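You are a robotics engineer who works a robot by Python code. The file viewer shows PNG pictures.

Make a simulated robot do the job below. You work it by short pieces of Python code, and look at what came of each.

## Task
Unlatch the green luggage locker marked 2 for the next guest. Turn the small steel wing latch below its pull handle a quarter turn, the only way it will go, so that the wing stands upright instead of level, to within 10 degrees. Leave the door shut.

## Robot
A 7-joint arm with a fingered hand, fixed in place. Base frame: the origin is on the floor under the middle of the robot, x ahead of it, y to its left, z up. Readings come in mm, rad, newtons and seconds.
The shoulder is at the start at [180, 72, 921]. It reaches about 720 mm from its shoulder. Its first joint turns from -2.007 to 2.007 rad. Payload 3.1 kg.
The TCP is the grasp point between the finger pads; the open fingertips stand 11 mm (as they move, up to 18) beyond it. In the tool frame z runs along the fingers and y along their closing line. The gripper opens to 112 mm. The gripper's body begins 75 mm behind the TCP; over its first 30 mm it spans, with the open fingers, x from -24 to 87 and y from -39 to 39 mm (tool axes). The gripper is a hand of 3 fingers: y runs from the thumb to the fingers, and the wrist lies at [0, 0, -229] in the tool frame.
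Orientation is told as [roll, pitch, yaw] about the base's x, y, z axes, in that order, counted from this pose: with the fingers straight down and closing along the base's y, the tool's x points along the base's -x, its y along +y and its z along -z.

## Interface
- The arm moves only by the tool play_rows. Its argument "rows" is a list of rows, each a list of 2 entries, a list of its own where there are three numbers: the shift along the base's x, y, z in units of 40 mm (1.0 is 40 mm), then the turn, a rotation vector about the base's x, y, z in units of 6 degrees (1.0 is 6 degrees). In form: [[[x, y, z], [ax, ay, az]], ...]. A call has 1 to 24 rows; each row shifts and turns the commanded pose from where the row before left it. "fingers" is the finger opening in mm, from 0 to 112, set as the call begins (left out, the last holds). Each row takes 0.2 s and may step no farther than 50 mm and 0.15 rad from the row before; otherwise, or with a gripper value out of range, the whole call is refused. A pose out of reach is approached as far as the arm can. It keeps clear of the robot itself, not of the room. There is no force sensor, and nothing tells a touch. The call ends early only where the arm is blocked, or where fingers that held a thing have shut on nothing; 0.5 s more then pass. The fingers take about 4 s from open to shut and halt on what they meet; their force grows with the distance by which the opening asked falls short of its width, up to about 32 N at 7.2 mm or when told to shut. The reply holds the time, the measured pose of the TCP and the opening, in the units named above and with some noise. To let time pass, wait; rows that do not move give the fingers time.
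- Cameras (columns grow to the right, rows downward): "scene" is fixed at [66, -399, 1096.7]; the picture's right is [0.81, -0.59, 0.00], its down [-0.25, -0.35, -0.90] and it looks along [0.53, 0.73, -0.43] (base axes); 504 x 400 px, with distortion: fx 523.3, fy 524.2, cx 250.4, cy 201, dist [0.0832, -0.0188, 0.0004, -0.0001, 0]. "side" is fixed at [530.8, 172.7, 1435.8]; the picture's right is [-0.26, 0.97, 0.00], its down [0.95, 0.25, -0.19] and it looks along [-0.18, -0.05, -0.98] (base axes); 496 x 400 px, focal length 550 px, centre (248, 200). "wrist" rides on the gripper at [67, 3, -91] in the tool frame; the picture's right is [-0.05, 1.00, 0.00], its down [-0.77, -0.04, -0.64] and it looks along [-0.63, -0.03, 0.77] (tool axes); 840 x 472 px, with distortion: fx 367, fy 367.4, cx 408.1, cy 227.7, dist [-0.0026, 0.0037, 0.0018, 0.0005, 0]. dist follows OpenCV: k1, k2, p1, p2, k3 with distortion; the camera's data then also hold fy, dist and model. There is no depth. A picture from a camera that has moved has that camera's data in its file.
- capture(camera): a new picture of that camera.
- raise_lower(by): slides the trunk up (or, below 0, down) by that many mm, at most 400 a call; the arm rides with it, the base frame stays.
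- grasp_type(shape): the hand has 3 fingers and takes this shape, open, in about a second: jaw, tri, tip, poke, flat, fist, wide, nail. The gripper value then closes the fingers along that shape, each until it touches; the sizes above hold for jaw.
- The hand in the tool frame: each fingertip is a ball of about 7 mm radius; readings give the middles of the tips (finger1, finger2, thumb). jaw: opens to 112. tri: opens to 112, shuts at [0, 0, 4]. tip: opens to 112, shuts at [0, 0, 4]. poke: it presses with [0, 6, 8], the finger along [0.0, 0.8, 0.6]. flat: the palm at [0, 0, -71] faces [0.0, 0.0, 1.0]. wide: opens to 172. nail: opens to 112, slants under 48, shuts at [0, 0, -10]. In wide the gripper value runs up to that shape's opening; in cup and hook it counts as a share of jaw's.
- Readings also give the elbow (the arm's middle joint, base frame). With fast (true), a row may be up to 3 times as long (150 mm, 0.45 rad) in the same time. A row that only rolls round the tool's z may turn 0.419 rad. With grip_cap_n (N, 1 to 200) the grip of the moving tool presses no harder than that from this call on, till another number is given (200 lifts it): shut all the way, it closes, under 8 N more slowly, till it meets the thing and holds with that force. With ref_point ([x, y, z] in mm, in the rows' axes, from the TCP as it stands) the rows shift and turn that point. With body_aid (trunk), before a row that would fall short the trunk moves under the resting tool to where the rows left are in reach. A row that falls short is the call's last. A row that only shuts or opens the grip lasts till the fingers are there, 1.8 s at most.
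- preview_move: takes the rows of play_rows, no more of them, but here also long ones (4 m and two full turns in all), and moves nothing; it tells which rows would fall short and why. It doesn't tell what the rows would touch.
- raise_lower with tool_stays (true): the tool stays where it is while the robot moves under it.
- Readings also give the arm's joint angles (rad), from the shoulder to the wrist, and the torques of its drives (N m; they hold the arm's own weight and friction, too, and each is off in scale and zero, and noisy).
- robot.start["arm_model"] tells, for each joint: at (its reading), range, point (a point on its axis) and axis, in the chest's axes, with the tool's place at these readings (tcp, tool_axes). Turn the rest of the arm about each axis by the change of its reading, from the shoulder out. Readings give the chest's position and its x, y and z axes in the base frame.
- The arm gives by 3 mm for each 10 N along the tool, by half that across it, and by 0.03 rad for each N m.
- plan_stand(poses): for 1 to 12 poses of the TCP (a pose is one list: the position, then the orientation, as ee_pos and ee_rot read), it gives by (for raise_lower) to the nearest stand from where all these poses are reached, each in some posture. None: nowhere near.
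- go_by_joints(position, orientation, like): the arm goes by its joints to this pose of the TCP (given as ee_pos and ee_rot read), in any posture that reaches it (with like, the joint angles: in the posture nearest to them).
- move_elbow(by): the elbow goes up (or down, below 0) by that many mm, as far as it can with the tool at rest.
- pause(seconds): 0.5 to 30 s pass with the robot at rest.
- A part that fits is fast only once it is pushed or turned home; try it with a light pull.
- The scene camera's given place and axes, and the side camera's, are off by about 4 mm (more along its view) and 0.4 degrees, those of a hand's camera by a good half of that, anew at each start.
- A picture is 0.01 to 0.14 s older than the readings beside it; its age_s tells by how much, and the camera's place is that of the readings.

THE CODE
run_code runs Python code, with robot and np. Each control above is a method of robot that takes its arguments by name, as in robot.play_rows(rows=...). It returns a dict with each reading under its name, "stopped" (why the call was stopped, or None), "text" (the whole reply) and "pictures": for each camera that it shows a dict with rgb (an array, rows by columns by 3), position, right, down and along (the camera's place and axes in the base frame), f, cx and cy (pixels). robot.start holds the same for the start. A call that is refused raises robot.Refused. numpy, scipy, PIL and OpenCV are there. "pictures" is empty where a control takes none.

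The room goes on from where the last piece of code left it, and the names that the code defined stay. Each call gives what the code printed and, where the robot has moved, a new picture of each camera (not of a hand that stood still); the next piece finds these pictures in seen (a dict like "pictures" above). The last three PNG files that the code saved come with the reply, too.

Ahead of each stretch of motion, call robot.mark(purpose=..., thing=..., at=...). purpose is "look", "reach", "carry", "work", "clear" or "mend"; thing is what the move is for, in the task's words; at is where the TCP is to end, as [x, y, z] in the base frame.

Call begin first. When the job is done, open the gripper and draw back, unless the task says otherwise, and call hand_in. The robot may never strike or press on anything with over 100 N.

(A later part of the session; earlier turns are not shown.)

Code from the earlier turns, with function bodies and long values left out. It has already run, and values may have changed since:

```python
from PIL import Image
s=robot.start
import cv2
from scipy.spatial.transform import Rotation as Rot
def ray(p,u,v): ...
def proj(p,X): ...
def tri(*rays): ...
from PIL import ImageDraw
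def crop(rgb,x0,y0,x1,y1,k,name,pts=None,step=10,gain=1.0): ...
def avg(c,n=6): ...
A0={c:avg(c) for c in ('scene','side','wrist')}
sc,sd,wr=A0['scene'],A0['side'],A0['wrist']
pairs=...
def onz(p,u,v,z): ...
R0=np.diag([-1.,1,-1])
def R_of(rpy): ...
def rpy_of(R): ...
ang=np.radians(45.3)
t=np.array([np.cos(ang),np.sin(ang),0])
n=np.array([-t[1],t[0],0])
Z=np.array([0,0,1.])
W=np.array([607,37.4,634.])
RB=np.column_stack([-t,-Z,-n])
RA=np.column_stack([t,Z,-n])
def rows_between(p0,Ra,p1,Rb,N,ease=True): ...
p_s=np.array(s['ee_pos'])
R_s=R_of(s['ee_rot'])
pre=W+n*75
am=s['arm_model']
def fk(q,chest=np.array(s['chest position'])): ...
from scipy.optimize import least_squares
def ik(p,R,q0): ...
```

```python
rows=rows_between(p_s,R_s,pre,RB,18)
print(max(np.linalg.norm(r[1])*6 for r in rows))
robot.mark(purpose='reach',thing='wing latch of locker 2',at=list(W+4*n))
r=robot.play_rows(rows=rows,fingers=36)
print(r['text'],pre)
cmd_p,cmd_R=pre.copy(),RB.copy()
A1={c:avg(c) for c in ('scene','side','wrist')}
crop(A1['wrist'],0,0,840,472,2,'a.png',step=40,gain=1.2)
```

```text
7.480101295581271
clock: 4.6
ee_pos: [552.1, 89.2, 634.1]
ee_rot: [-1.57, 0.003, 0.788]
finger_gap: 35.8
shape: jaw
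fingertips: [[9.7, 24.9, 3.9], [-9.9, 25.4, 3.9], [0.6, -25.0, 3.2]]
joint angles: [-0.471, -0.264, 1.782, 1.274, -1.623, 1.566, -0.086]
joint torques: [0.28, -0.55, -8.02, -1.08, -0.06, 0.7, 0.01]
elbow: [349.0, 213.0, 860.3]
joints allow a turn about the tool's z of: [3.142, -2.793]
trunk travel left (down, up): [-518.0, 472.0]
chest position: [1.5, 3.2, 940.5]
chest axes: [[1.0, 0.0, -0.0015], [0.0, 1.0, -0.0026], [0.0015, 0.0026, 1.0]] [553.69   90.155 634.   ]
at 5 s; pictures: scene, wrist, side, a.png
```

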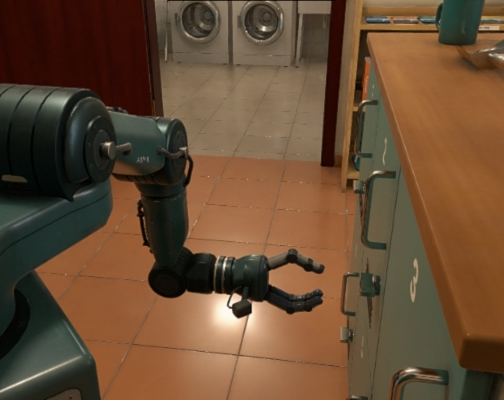

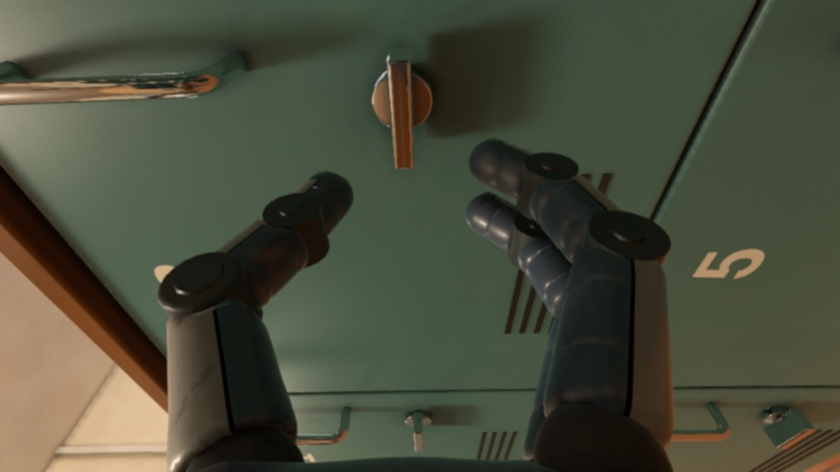

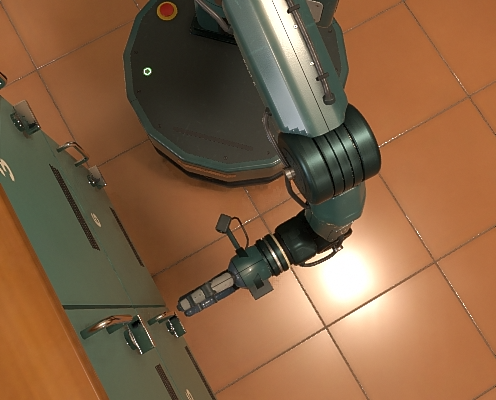

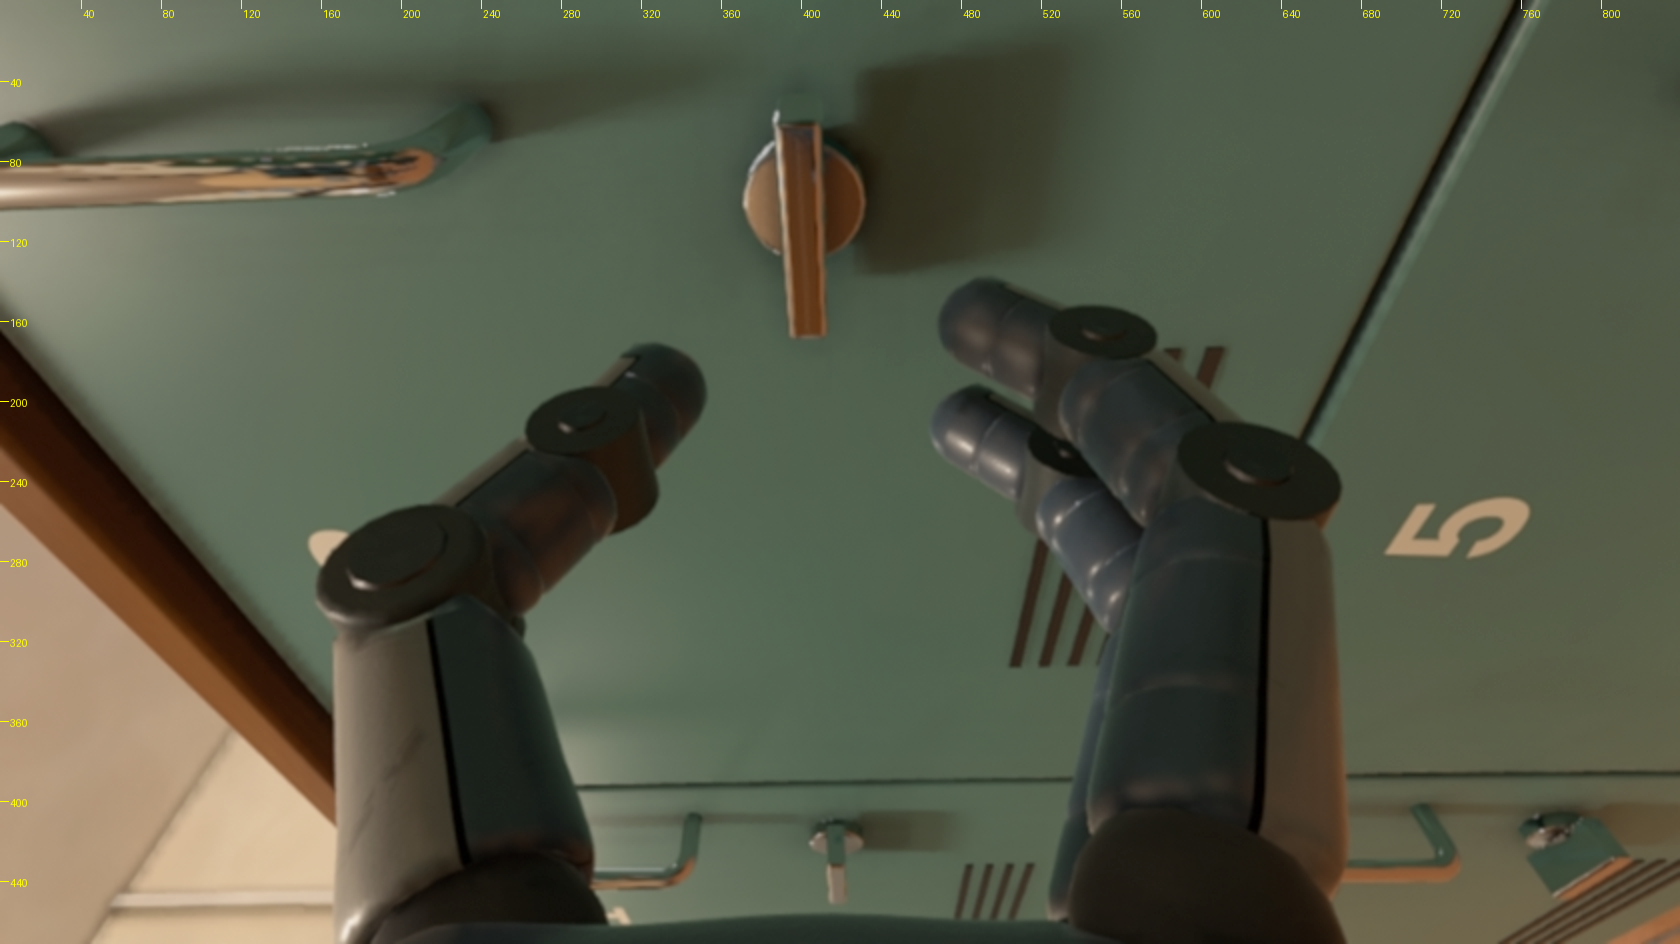

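```python
w1=A1['wrist']
crop(w1,350,30,460,185,8,'a.png',gain=1.3)
def tnz(X): return np.array([X@t,X@n,X[2]])
for k,wp,a,b in (('outer near top',(387.5,61),(359.5,291),(137.5,314.5)),('outer far top',(394,167.5),(360,272.5),(154.3,346.5)),('inner near top',(388,47),(374,292),(125,321.5))):
    for rs in ([ray(w1,*wp),ray(sd,*b)],[ray(w1,*wp),ray(sc,*a)],[ray(w1,*wp),ray(sc,*a),ray(sd,*b)]):
        X,e=tri(*rs);print(k,X,tnz(X),e)
X,e=tri(ray(w1,394,167.5),ray(wr,255,319.5));print('w-w',X,tnz(X),e)
print('W',tnz(W))
# fingertips check
Rm=R_of(r['ee_rot']);tips=np.array(r['ee_pos'])+np.array(r['fingertips'])@Rm.T
print(proj(w1,tips),proj(sd,tips),proj(sc,tips))
crop(A1['side'],110,270,230,370,8,'b1.png',pts=proj(sd,tips),gain=1.5)
crop(A1['scene'],280,230,400,330,8,'b2.png',pts=proj(sc,tips),gain=1.5)
Image.fromarray(np.hstack([np.array(Image.open('b1.png')),np.array(Image.open('b2.png'))])).save('b.png')
def rect(p,nd,t0,t1,z0,z1,k=2):
    T,Zz=np.meshgrid(np.arange(t1,t0,-1/k),np.arange(z1,z0,-1/k))
    X=T[...,None]*t+nd*n+Zz[...,None]*Z
    uv=proj(p,X.reshape(-1,3)).reshape(*T.shape,2).astype(np.float32)
    return cv2.remap(p['rgb'],uv[...,0],uv[...,1],cv2.INTER_CUBIC)
nd=np.array([606.1,9.7,0])@n
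Image.fromarray(rect(sc,nd,100,1100,550,900,1)).save('c.png')
crop(w1,350,30,460,185,8,'a.png',gain=1.3)
```

```text
outer near top [584.17   25.181 642.032] [ 428.8   -397.516  642.032] [0.1, 0.1]
outer near top [577.2    28.278 640.444] [ 426.099 -390.383  640.444] [1.4, 1.4]
outer near top [581.082  26.78  640.361] [ 427.765 -394.196  640.361] [1.5, 4.1, 3.7]
outer far top [619.924  60.66  642.71 ] [ 479.169 -397.974  642.71 ] [0.2, 0.2]
outer far top [613.139  61.336 641.239] [ 474.877 -392.675  641.239] [1.4, 1.4]
outer far top [617.465  61.286 640.741] [ 477.884 -395.785  640.741] [1.8, 3.5, 2.8]
inner near top [597.828  10.932 642.555] [ 428.28  -417.246  642.555] [0.1, 0.1]
inner near top [591.89   13.507 641.112] [ 425.933 -411.215  641.112] [1.4, 1.4]
inner near top [595.258  12.273 641.019] [ 427.425 -414.477  641.019] [1.4, 3.6, 3.1]
w-w [614.761  63.005 642.005] [ 477.203 -392.654  642.005] [1.2, 1.2]
W [ 453.544 -405.148  634.   ]
[[492.963 164.455]
 [488.472 216.844]
 [330.07  197.718]] [[184.189 299.639]
 [190.674 311.306]
 [183.738 304.919]] [[319.753 297.469]
 [320.137 290.408]
 [321.293 266.83 ]]
at 5 s; pictures: b.png, c.png, a.png
```

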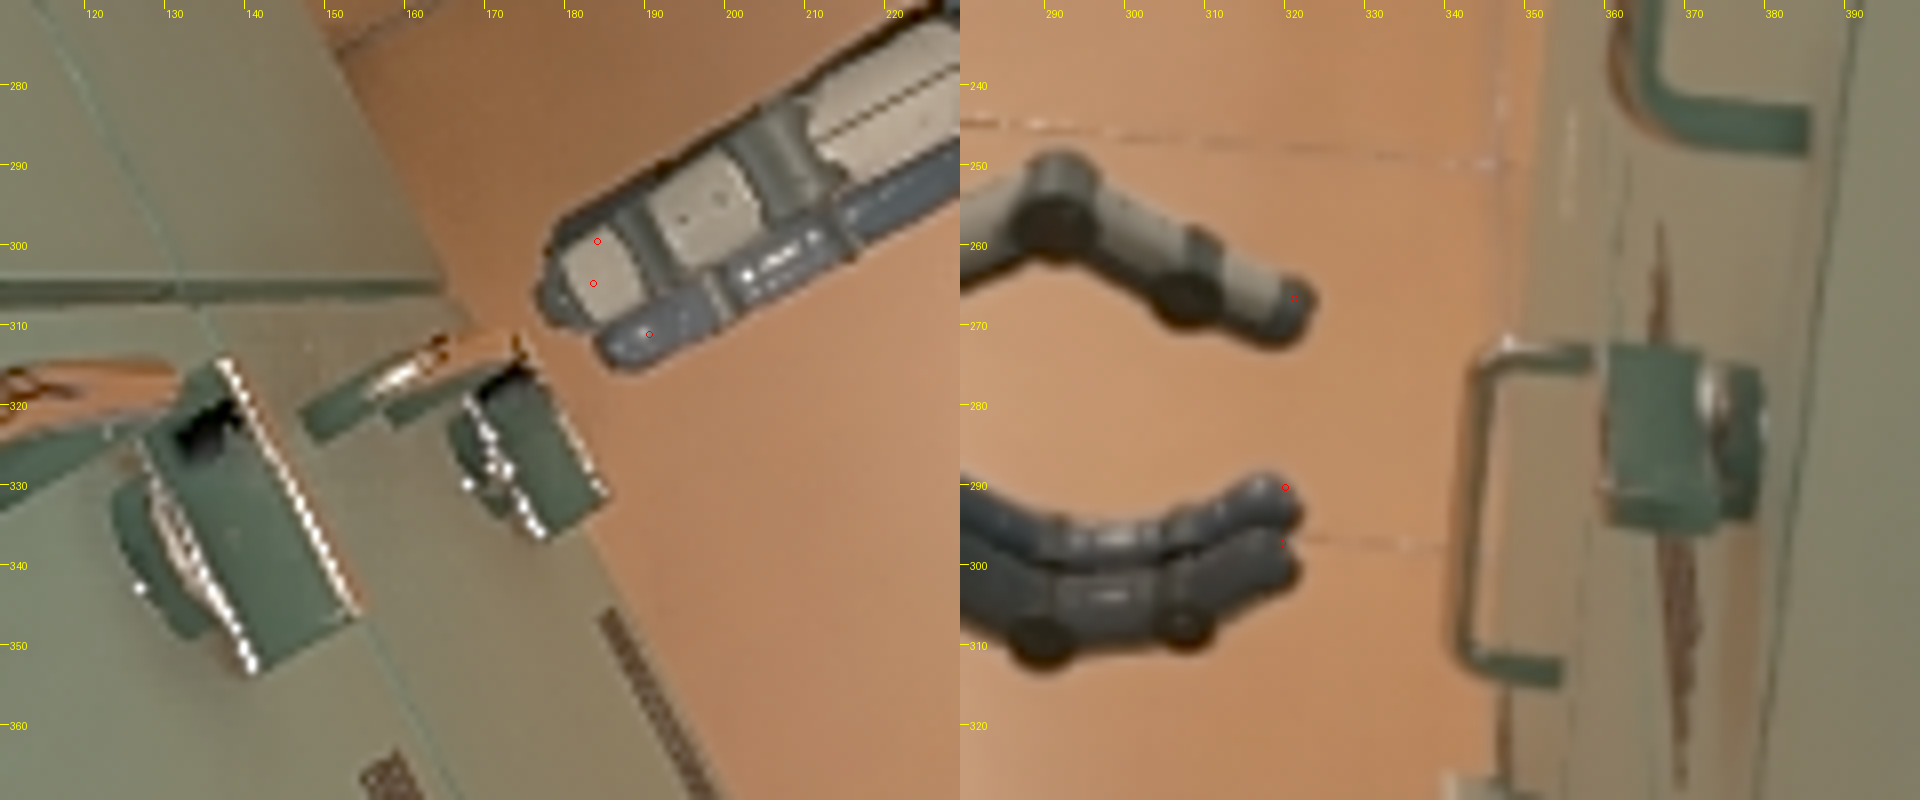

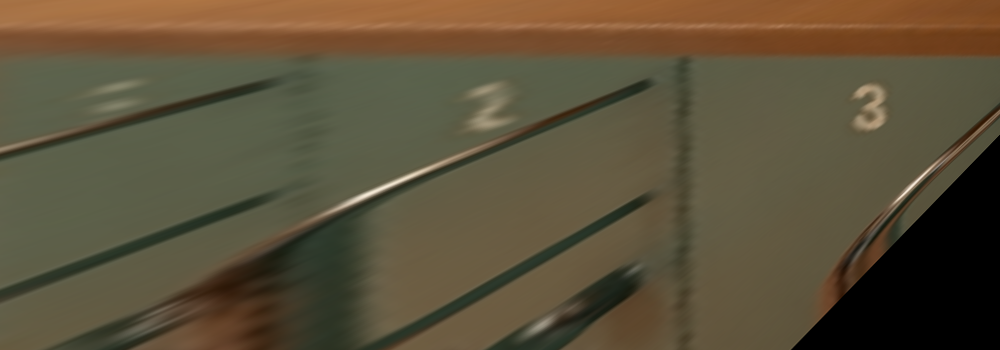

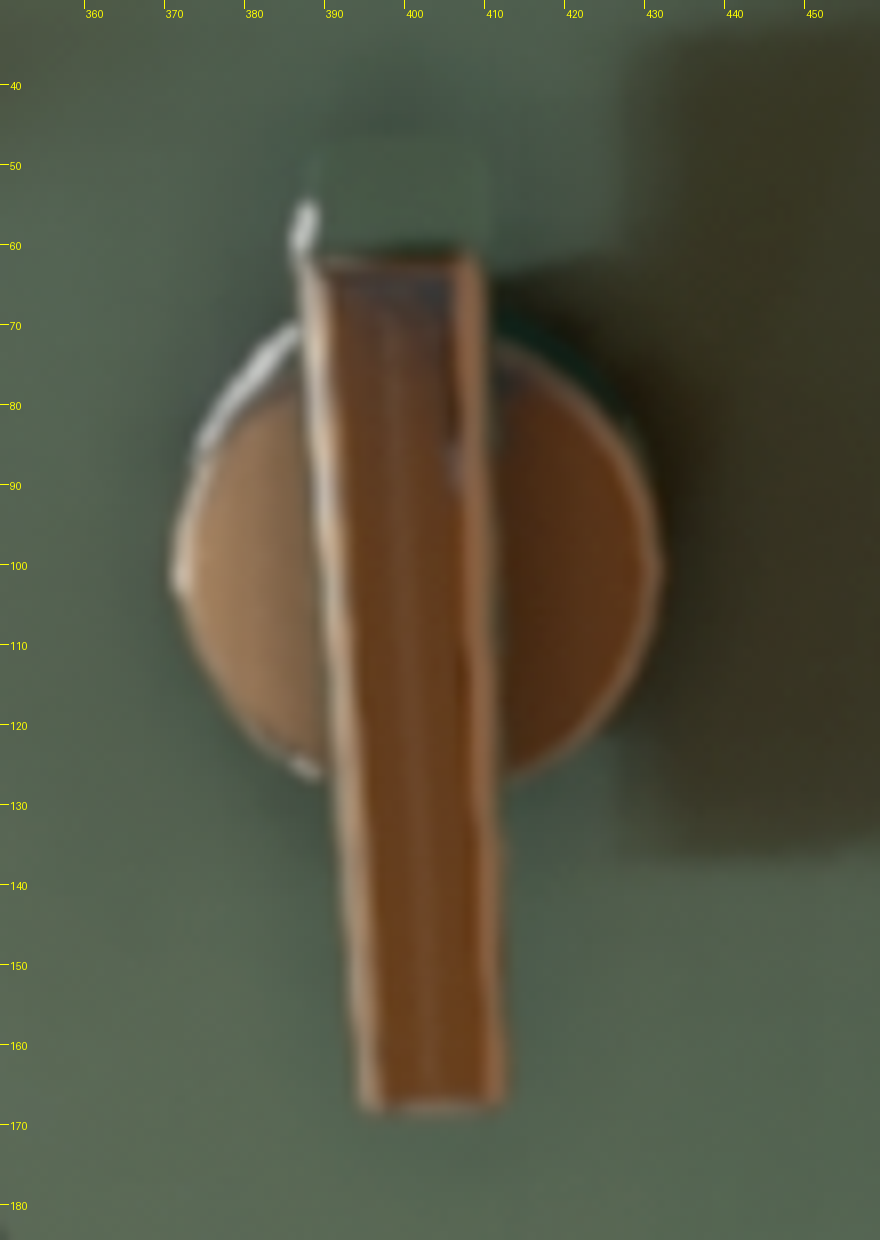

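```python
osd=np.array([2.4,-.6]);osc=np.array([1.9,-1.8]);ow=np.array([1.2,2.6])
C=[]
for k,wp,a,b in (('outer near top',(387,61),(359.5,291),(137.5,314.5)),('outer far top',(394.3,168),(360,272.5),(154.3,346.5)),('inner near top',(388.5,47),(374,292),(125,321.5))):
    for rs in ([ray(sc,*(a+osc)),ray(sd,*(b+osd))],[ray(w1,*(wp+ow)),ray(sc,*(a+osc)),ray(sd,*(b+osd))]):
        X,e=tri(*rs);print(k,X,tnz(X),e)
    C.append(X)
def onn(p,uv,nd):
    o,d=ray(p,*uv); return o+d*(nd-o@n)/(d@n)
no=(C[0]+C[1])@n/2
for o_ in (ow,0*ow):
    print([tnz(onn(w1,np.array(uv)+o_,no)) for uv in ((387,61),(410,60.5),(394.3,168.3),(412.7,167.7))])
    print('rose',[tnz(onn(w1,np.array(uv)+o_,no-21)) for uv in ((371,101),(432.3,100))])
print('tcp',tnz(np.array(r['ee_pos'])),tnz(cmd_p))
L=[robot.capture(camera='side') for _ in range(8)]
print(np.mean([tnz(np.array(l['ee_pos'])) for l in L],0),np.mean([l['ee_rot'] for l in L],0))
print(np.array([l['joint torques'] for l in L]))
```

```text
outer near top [582.229  28.154 639.982] [ 429.549 -394.045  639.982] [0.5, 0.5]
outer near top [581.828  27.918 641.037] [ 429.099 -393.926  641.037] [0.6, 0.8, 0.7]
outer far top [619.099  62.982 639.725] [ 480.238 -395.754  639.725] [0.6, 0.6]
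outer far top [618.55   62.637 641.173] [ 479.607 -395.607  641.173] [0.8, 1.0, 1.0]
inner near top [596.409  13.644 640.694] [ 429.209 -414.33   640.694] [0.0, 0.0]
inner near top [596.079  13.428 641.385] [ 428.823 -414.247  641.385] [0.4, 0.3, 0.5]
[array([ 429.14 , -394.766,  641.649]), array([ 429.356, -394.766,  632.35 ]), array([ 479.062, -394.766,  641.901]), array([ 479.124, -394.766,  632.878])]
rose [array([ 453.074, -415.766,  652.199]), array([ 453.899, -415.766,  622.15 ])]
[array([ 428.128, -394.766,  642.055]), array([ 428.344, -394.766,  632.796]), array([ 477.582, -394.766,  642.392]), array([ 477.645, -394.766,  633.415])]
rose [array([ 451.764, -415.766,  652.65 ]), array([ 452.588, -415.766,  622.736])]
tcp [ 451.748 -329.69   634.1  ] [ 453.544 -330.148  634.   ]
Traceback (most recent call last):
  File "code7", line 16, in <module>
    print(np.mean([tnz(np.array(l['ee_pos'])) for l in L],0),np.mean([l['ee_rot'] for l in L],0))
                                ~^^^^^^^^^^
KeyError: 'ee_pos'
at 5 s; pictures: none, as the robot has not moved
```

```python
G=454.2*t-400.7*n+637*Z
robot.mark(purpose='reach',thing='wing latch of locker 2',at=list(G))
pm=np.array(r['ee_pos'])
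r=robot.play_rows(rows=rows_between(pm,RB,G,RB,7))
print(r['text'],tnz(np.array(r['ee_pos'])))
def look(r,n_=4):
    A={c:avg(c,n_) for c in ('scene','side','wrist')}
    crop(A['wrist'],250,50,570,330,4,'a.png',step=20,gain=1.3)
    crop(A['side'],90,280,210,380,7,'b1.png',gain=1.5)
    crop(A['scene'],300,230,400,330,7,'b2.png',gain=1.5)
    Image.fromarray(np.hstack([np.array(Image.open('b1.png')),np.array(Image.open('b2.png'))])).save('b.png')
    import os; os.remove('b1.png'); os.remove('b2.png')
    return A
A2=look(r)
```

```text
clock: 6.5
ee_pos: [605.4, 40.2, 637.7]
ee_rot: [-1.571, 0.003, 0.787]
finger_gap: 35.8
shape: jaw
fingertips: [[9.7, 24.9, 3.9], [-9.9, 25.4, 3.9], [0.6, -25.0, 3.2]]
joint angles: [-0.337, -0.216, 1.791, 1.183, -1.801, 1.531, -0.164]
joint torques: [-0.38, -0.11, -7.95, -1.83, -0.11, 0.66, -0.07]
elbow: [378.5, 159.6, 857.5]
joints allow a turn about the tool's z of: [3.84, -2.793]
trunk travel left (down, up): [-518.0, 472.0]
chest position: [1.8, 2.9, 940.5]
chest axes: [[1.0, 0.0, -0.0018], [0.0, 1.0, -0.0022], [0.0018, 0.0022, 1.0]] [ 454.409 -402.042  637.7  ]
at 6 s; pictures: scene, wrist, side, a.png, b.png
```

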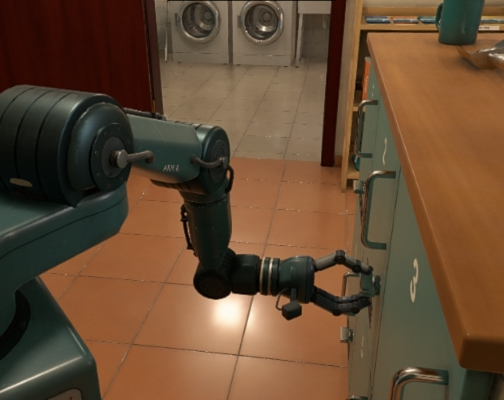

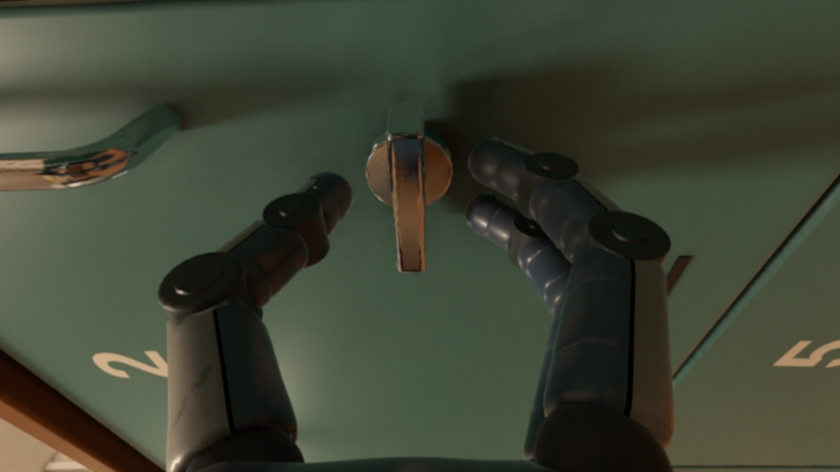

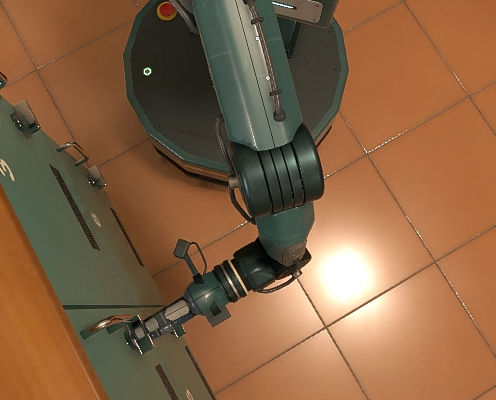

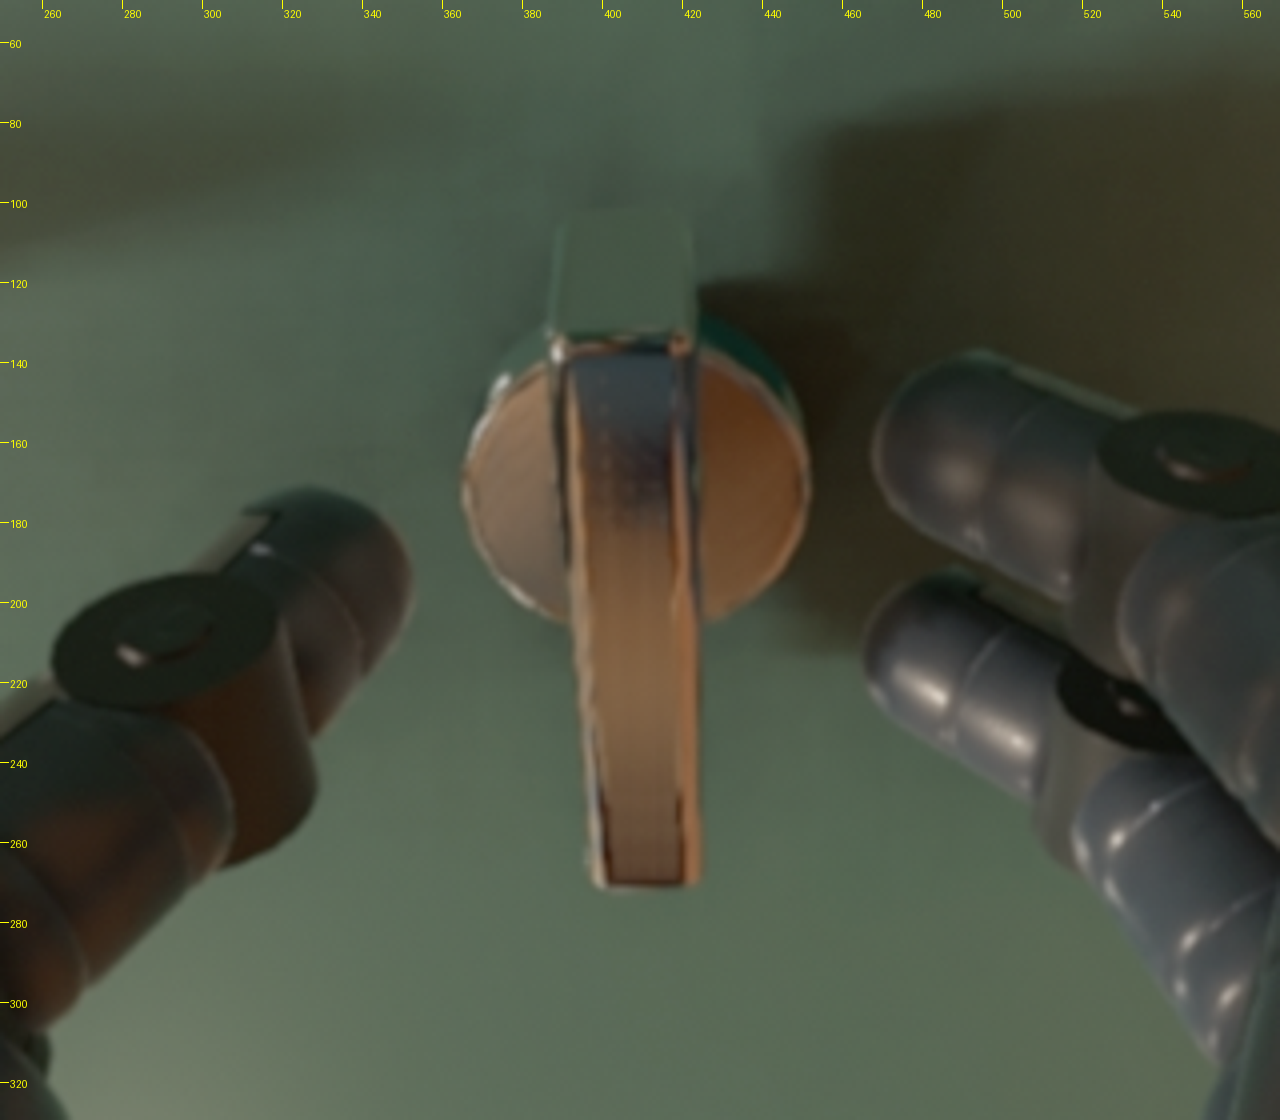

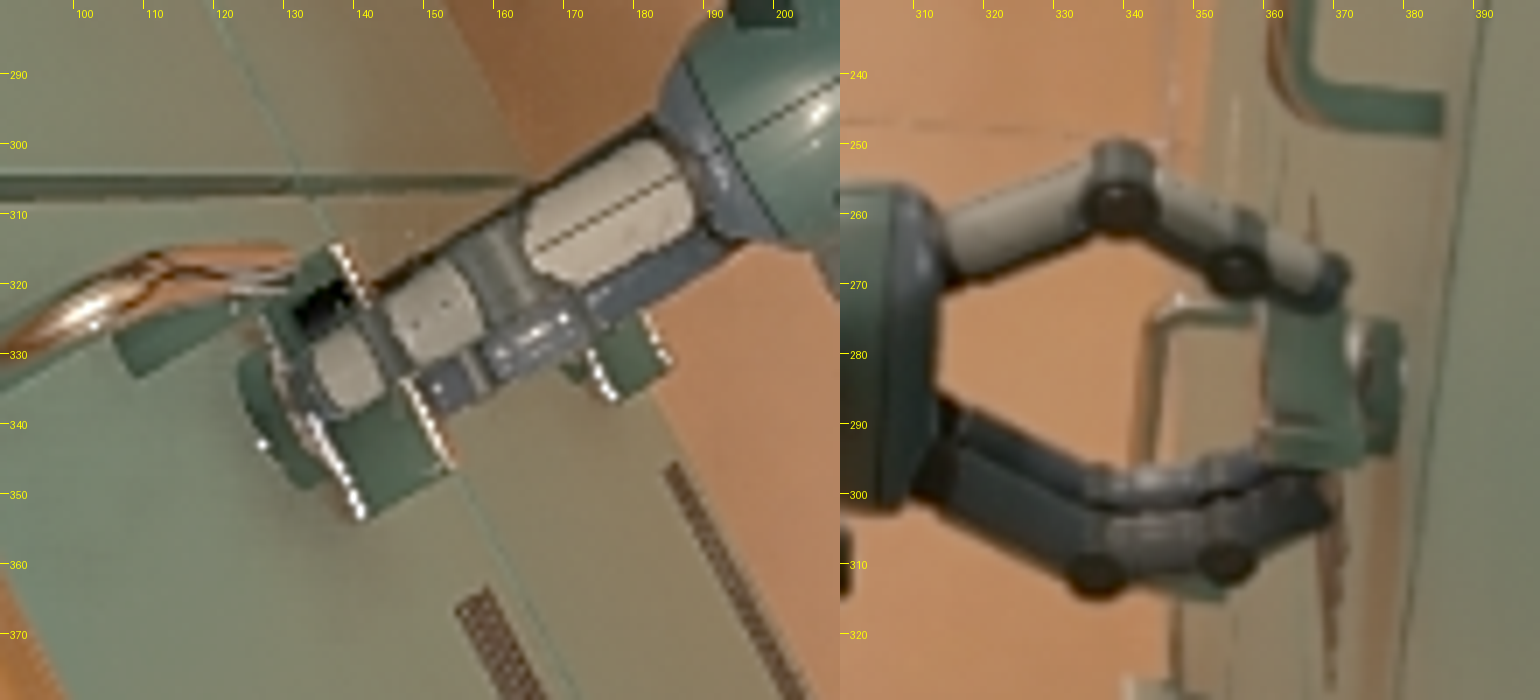

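```python
w2=A2['wrist']
print([tnz(tri(ray(w1,*(a+ow)),ray(w2,*(b+ow)))[0]) for a,b in (((387,61),(387,134)),((410,60.5),(423.5,133.5)),((394.3,168.3),(397.5,271.5)),((412.7,167.7),(425,270.5)))])
robot.mark(purpose='work',thing='wing latch of locker 2',at=list(G))
r=robot.play_rows(rows=[[[0,0,0],[0,0,0]]],fingers=0,grip_cap_n=20)
print(r['text'])
w3=avg('wrist',3)
if 4<r['finger_gap']<12:
    r=robot.play_rows(rows=[[[0,0,0],list(n*2.5/6)]]*4)
    print(r['text'])
A4=look(r)
crop(w3,250,50,570,330,4,'c.png',step=20,gain=1.3)
```

```text
[array([ 430.253, -398.897,  642.033]), array([ 430.52 , -398.942,  632.501]), array([ 480.888, -397.862,  642.26 ]), array([ 481.142, -398.18 ,  632.901])]
clock: 8.2
ee_pos: [605.5, 40.4, 637.9]
ee_rot: [-1.571, 0.003, 0.788]
finger_gap: 6.6
shape: jaw
fingertips: [[9.5, 8.9, 4.1], [-10.0, 8.8, 3.5], [0.2, -10.0, 3.0]]
joint angles: [-0.337, -0.216, 1.791, 1.185, -1.803, 1.531, -0.162]
joint torques: [0.11, -0.24, -7.99, -1.44, 0.02, 0.5, -0.06]
elbow: [380.4, 163.5, 857.2]
joints allow a turn about the tool's z of: [3.84, -2.793]
trunk travel left (down, up): [-518.0, 472.0]
chest position: [1.8, 2.9, 940.6]
chest axes: [[1.0, 0.0, -0.0018], [0.0, 1.0, -0.0022], [0.0018, 0.0022, 1.0]]
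clock: 9.3
ee_pos: [605.2, 40.7, 638.0]
ee_rot: [-1.571, 0.169, 0.786]
finger_gap: 6.5
shape: jaw
fingertips: [[9.3, 10.2, 3.8], [-10.1, 9.3, 4.4], [0.2, -10.0, 3.0]]
joint angles: [-0.346, -0.208, 1.789, 1.187, -1.801, 1.531, -0.33]
joint torques: [-0.45, -0.32, -8.18, -1.19, -0.04, 0.65, -0.23]
elbow: [380.6, 162.5, 856.3]
joints allow a turn about the tool's z of: [4.014, -2.618]
trunk travel left (down, up): [-518.0, 472.0]
chest position: [1.8, 2.8, 940.5]
chest axes: [[1.0, 0.0, -0.0019], [0.0, 1.0, -0.0022], [0.0019, 0.0022, 1.0]]
at 9 s; pictures: scene, wrist, side, a.png, b.png, c.png
```

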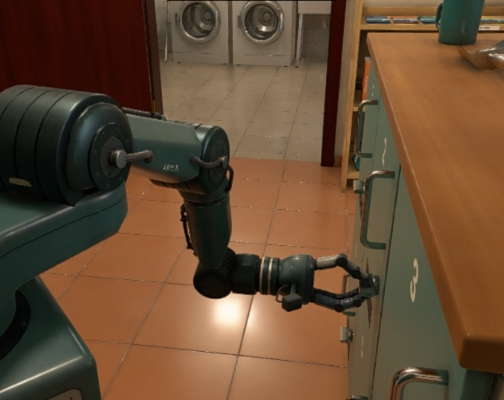

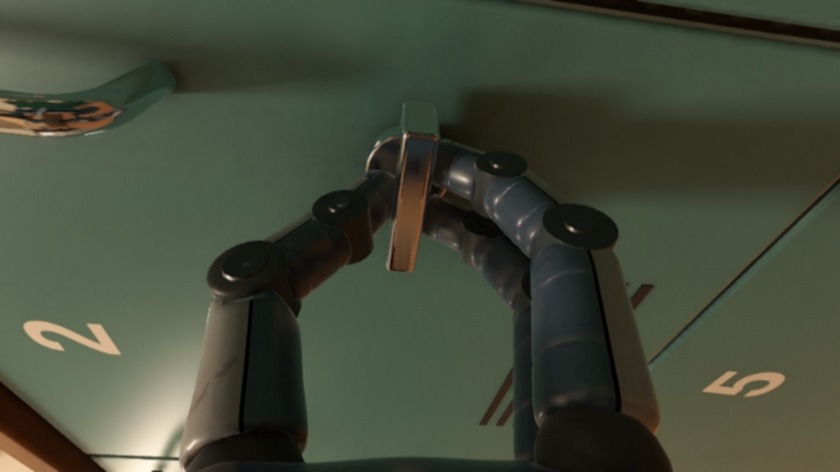

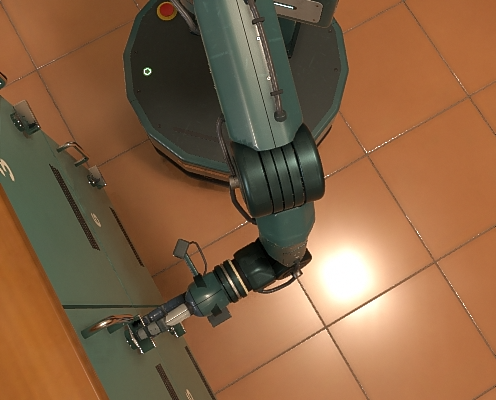

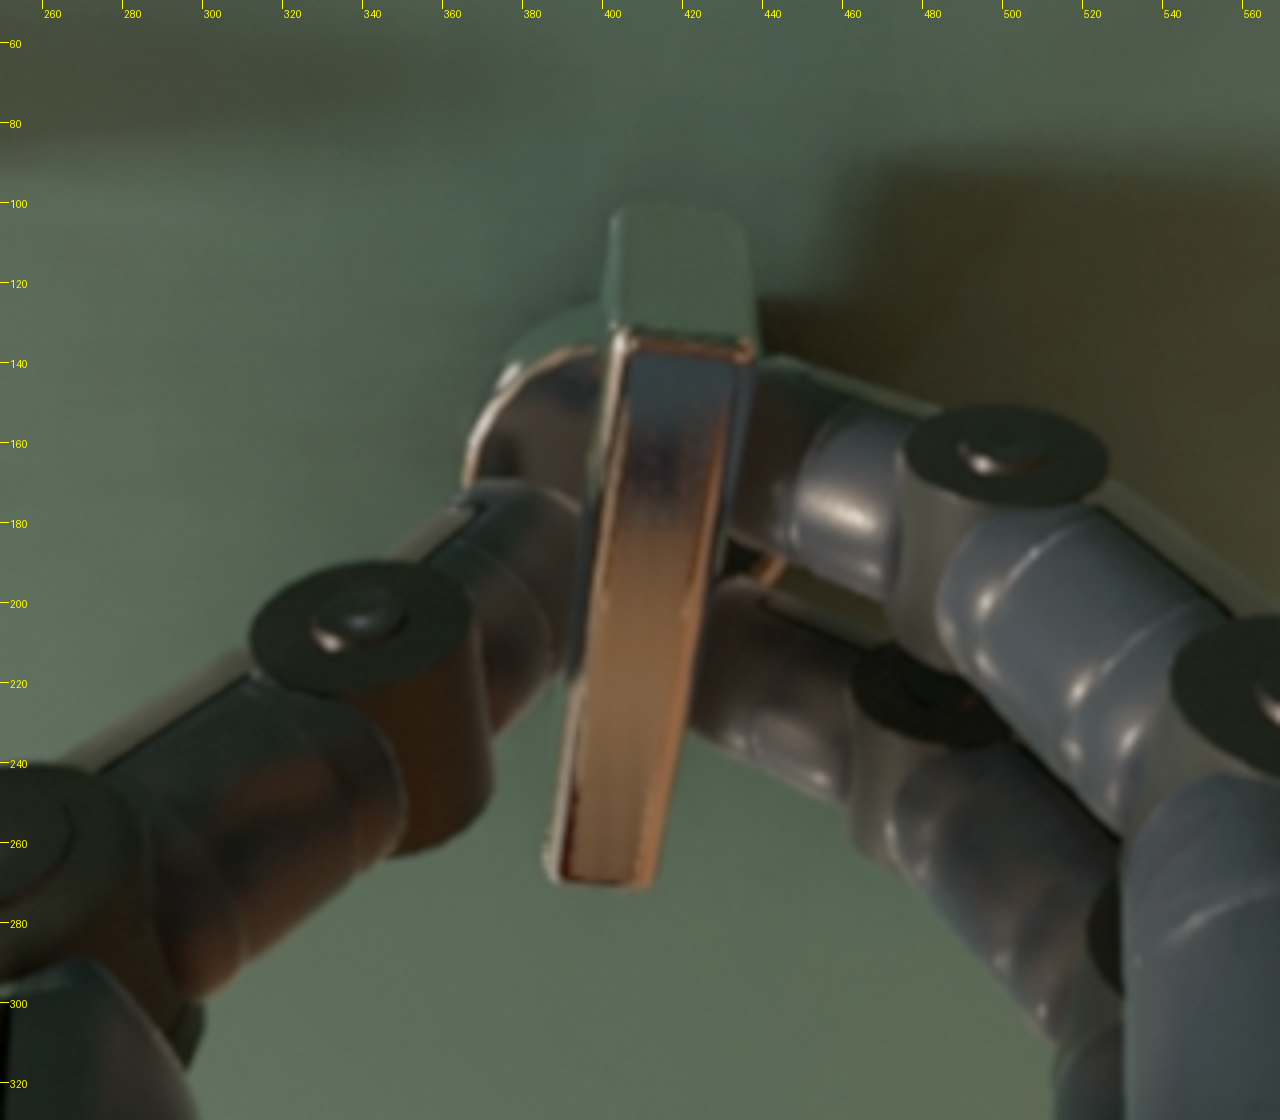

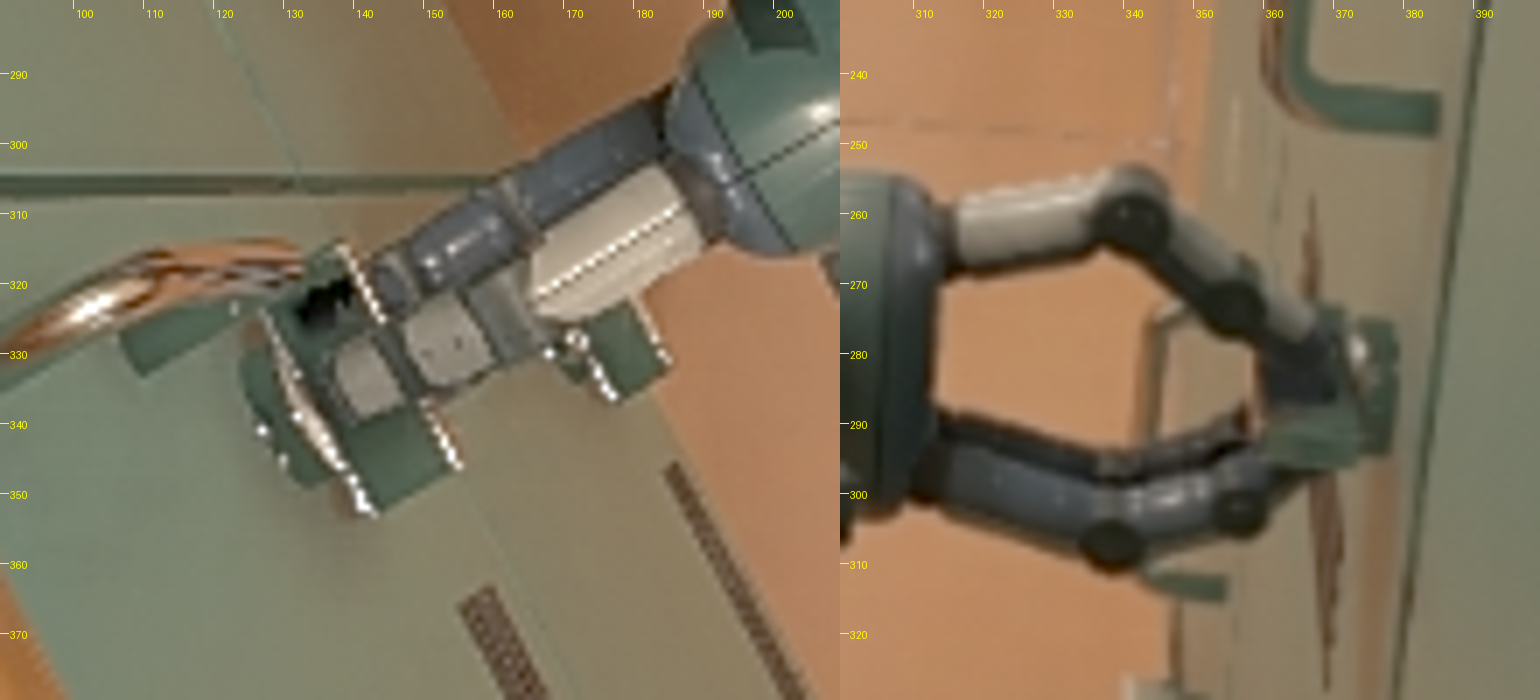

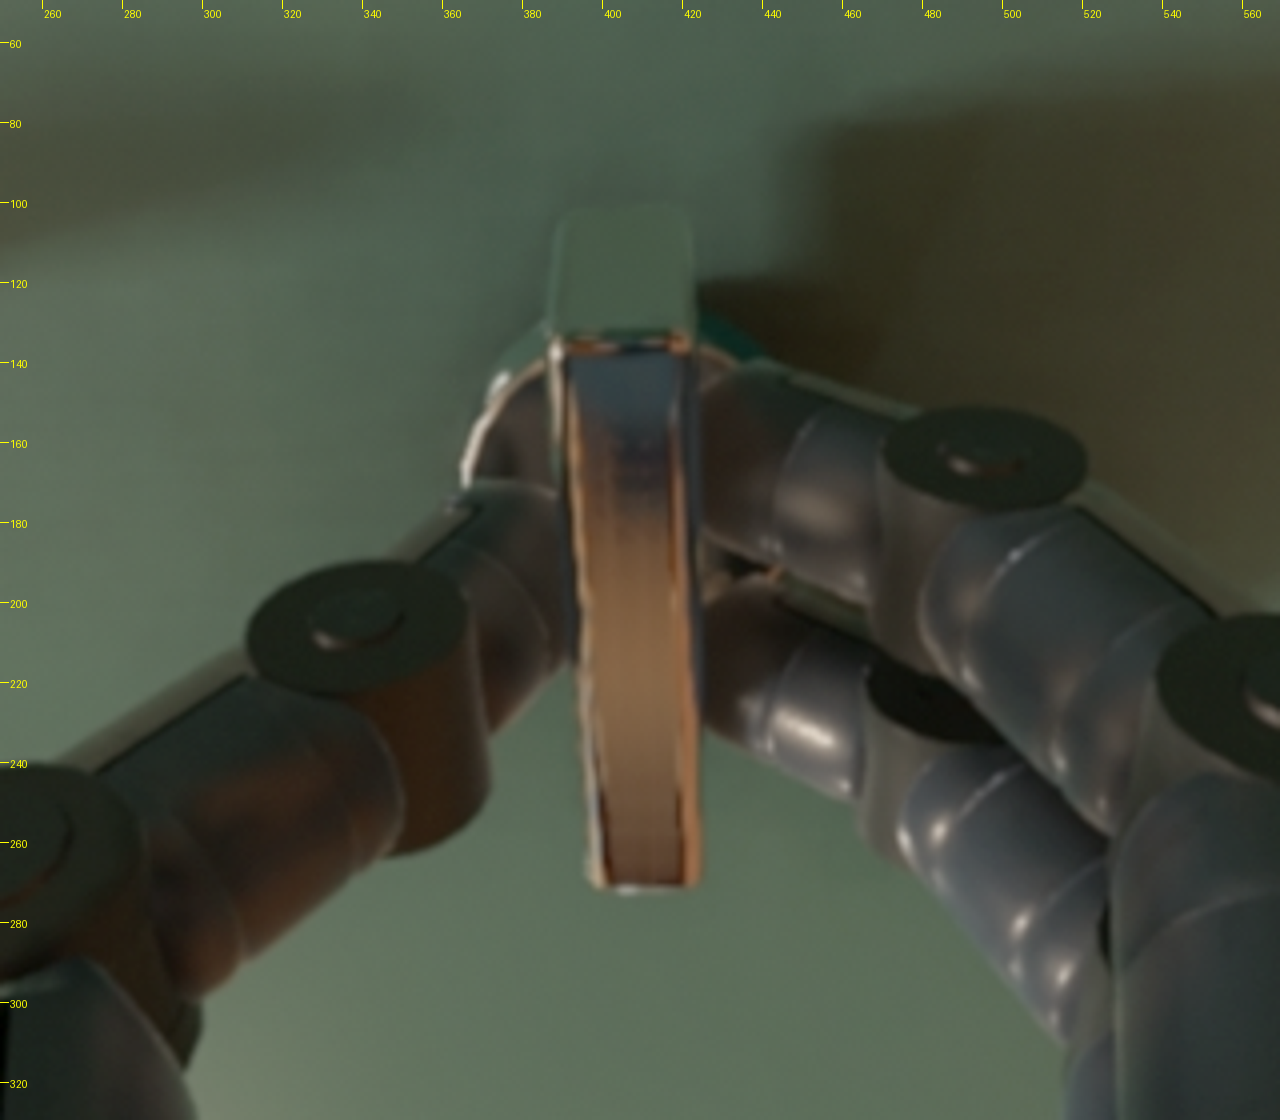

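```python
robot.mark(purpose='work',thing='wing latch of locker 2',at=list(G))
r=robot.play_rows(rows=[[list((-n*0.5-Z*0.4)/40/6),list(-n*5/6)]]*6)
print(r['text'])
A5=look(r)
```

```text
clock: 10.9
ee_pos: [605.4, 40.9, 637.8]
ee_rot: [-1.575, -0.347, 0.792]
finger_gap: 6.6
shape: jaw
fingertips: [[10.6, 7.3, 4.4], [-8.9, 9.7, 4.5], [0.2, -10.0, 3.0]]
joint angles: [-0.312, -0.251, 1.799, 1.168, -1.798, 1.536, 0.18]
joint torques: [0.1, -0.9, -7.75, -1.47, -0.15, -0.12, 0.05]
elbow: [380.4, 161.4, 856.3]
joints allow a turn about the tool's z of: [3.491, -3.142]
trunk travel left (down, up): [-518.0, 472.0]
chest position: [1.3, 2.8, 940.5]
chest axes: [[1.0, 0.0, -0.0013], [0.0, 1.0, -0.0021], [0.0013, 0.0021, 1.0]]
at 11 s; pictures: scene, wrist, side, a.png, b.png
```

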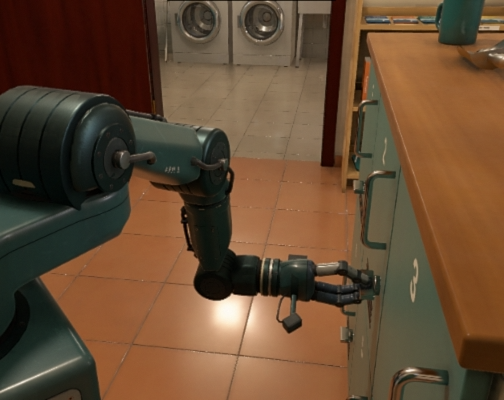

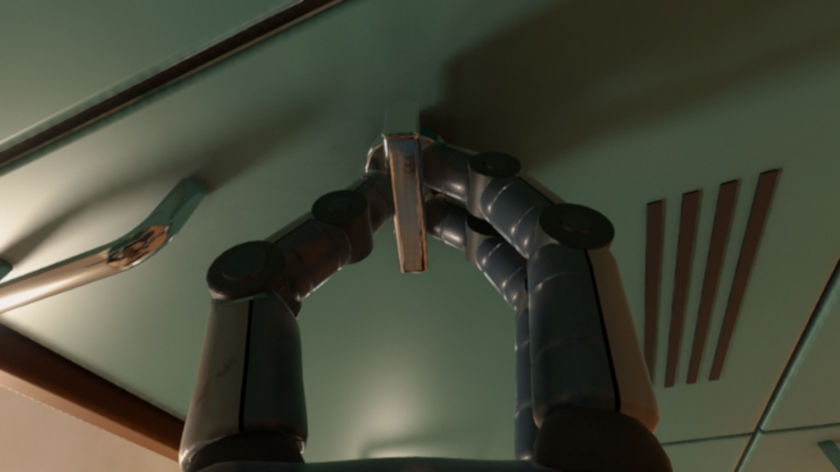

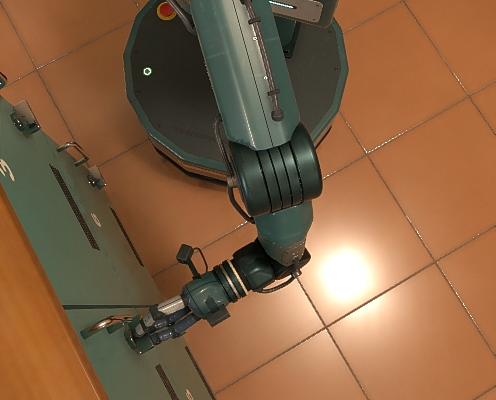

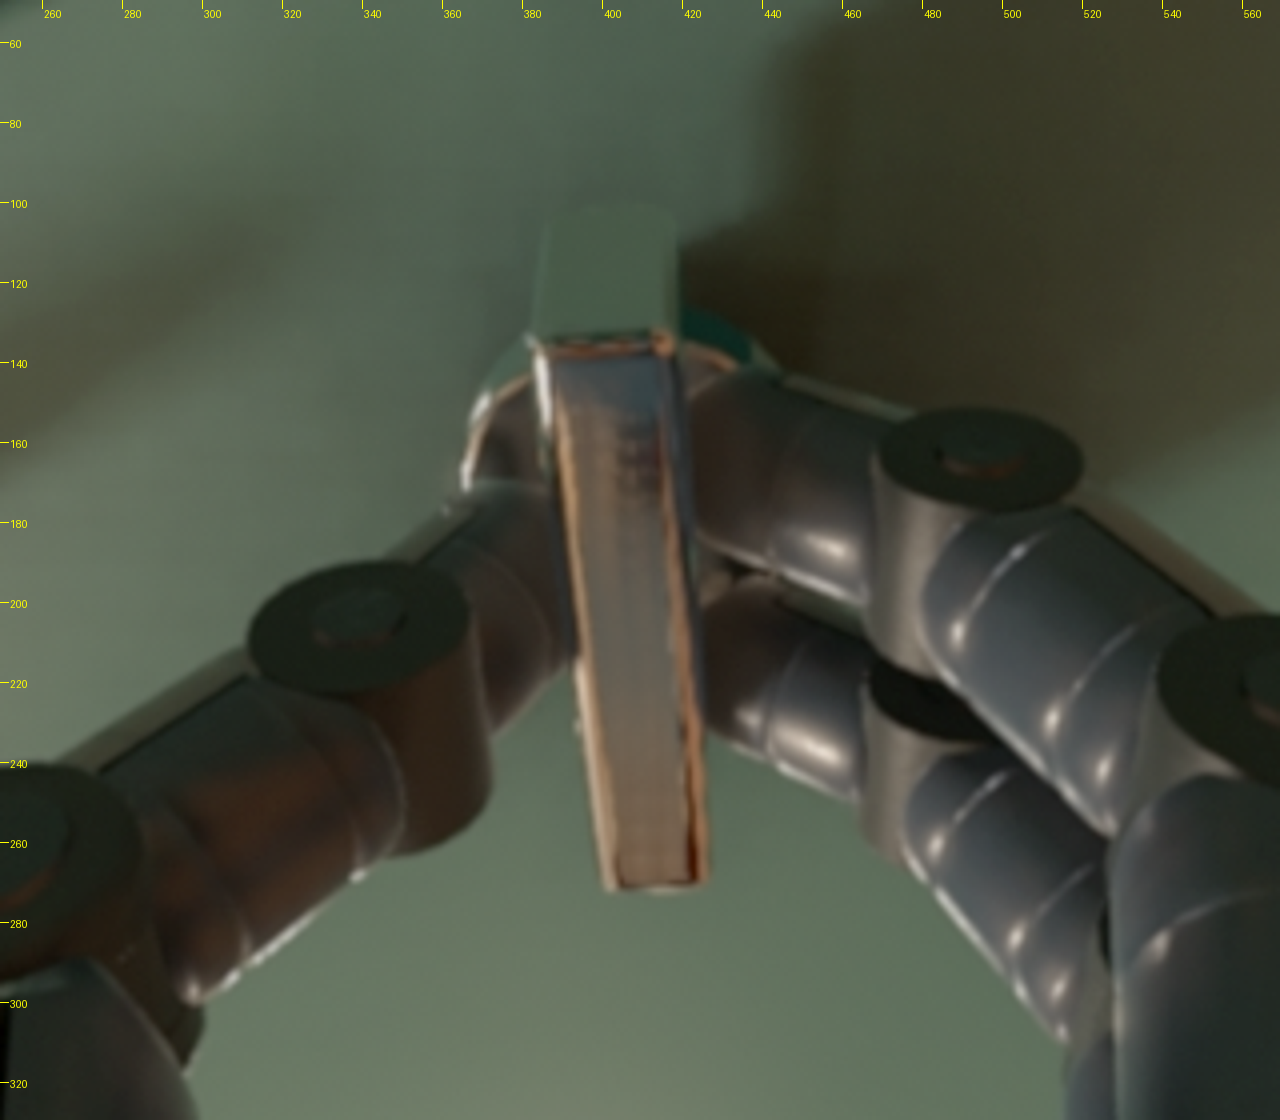

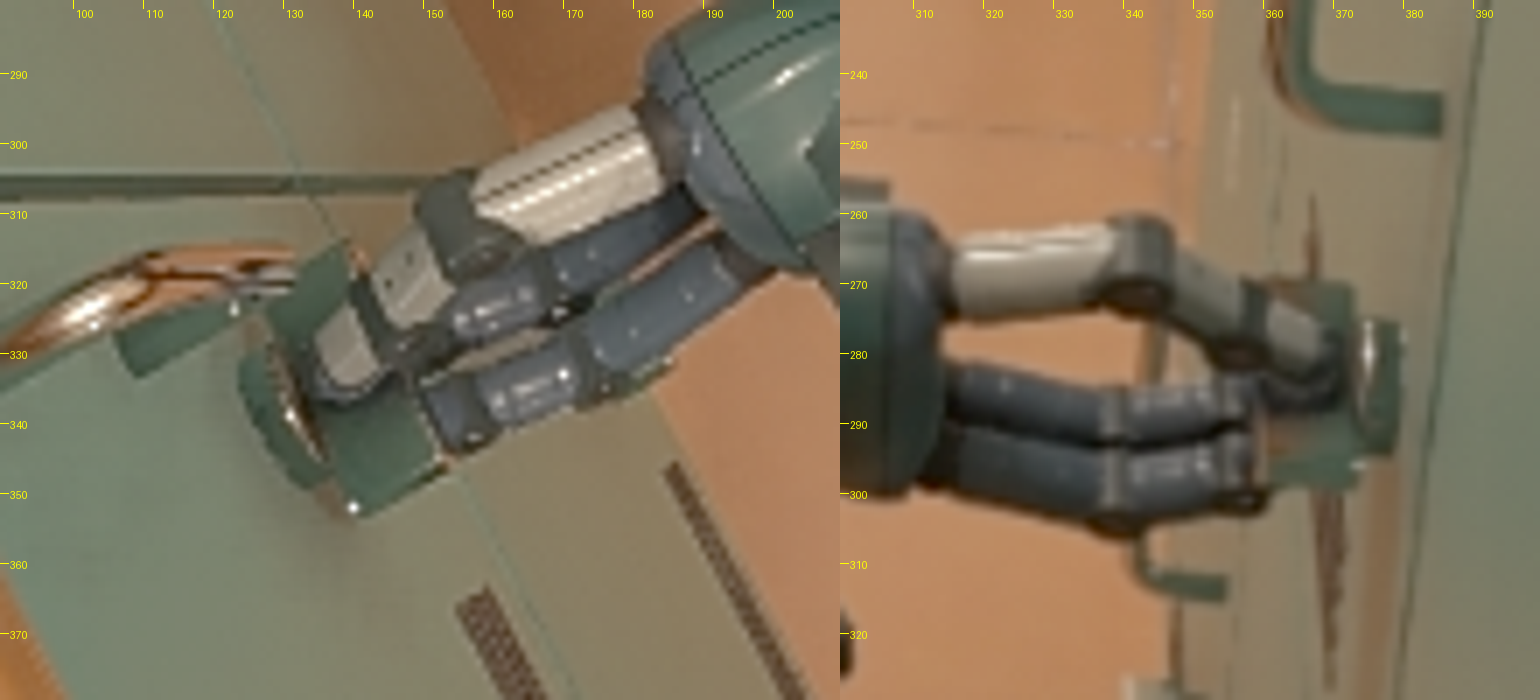

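```python
robot.mark(purpose='work',thing='wing latch of locker 2',at=list(G))
steps=[5,7,8,8,8,8,8,7,6,4,3]
print(sum(steps))
r=robot.play_rows(rows=[[[0,0,0],list(-n*a/6)] for a in steps])
print(r['text'])
Rm=R_of(r['ee_rot']);print(np.degrees(Rot.from_matrix(RB.T@Rm).as_rotvec()))
A6=look(r)
```

```text
72
clock: 13.3
ee_pos: [605.7, 41.2, 637.8]
ee_rot: [1.49, -1.542, -2.271]
finger_gap: 6.6
shape: jaw
fingertips: [[10.1, 8.7, 4.1], [-8.9, 9.7, 4.5], [0.2, -10.0, 3.0]]
joint angles: [-0.215, -0.391, 1.799, 1.148, -1.752, 1.532, 1.41]
joint torques: [0.66, -0.41, -8.0, -1.59, -0.01, 0.57, 0.01]
elbow: [380.8, 157.2, 857.1]
joints allow a turn about the tool's z of: [2.094, -4.363]
trunk travel left (down, up): [-518.0, 472.0]
chest position: [1.7, 2.9, 940.5]
chest axes: [[1.0, 0.0, -0.0017], [-0.0001, 1.0, -0.0022], [0.0017, 0.0022, 1.0]]
[-0.067  0.142 91.645]
at 13 s; pictures: scene, wrist, side, a.png, b.png
```

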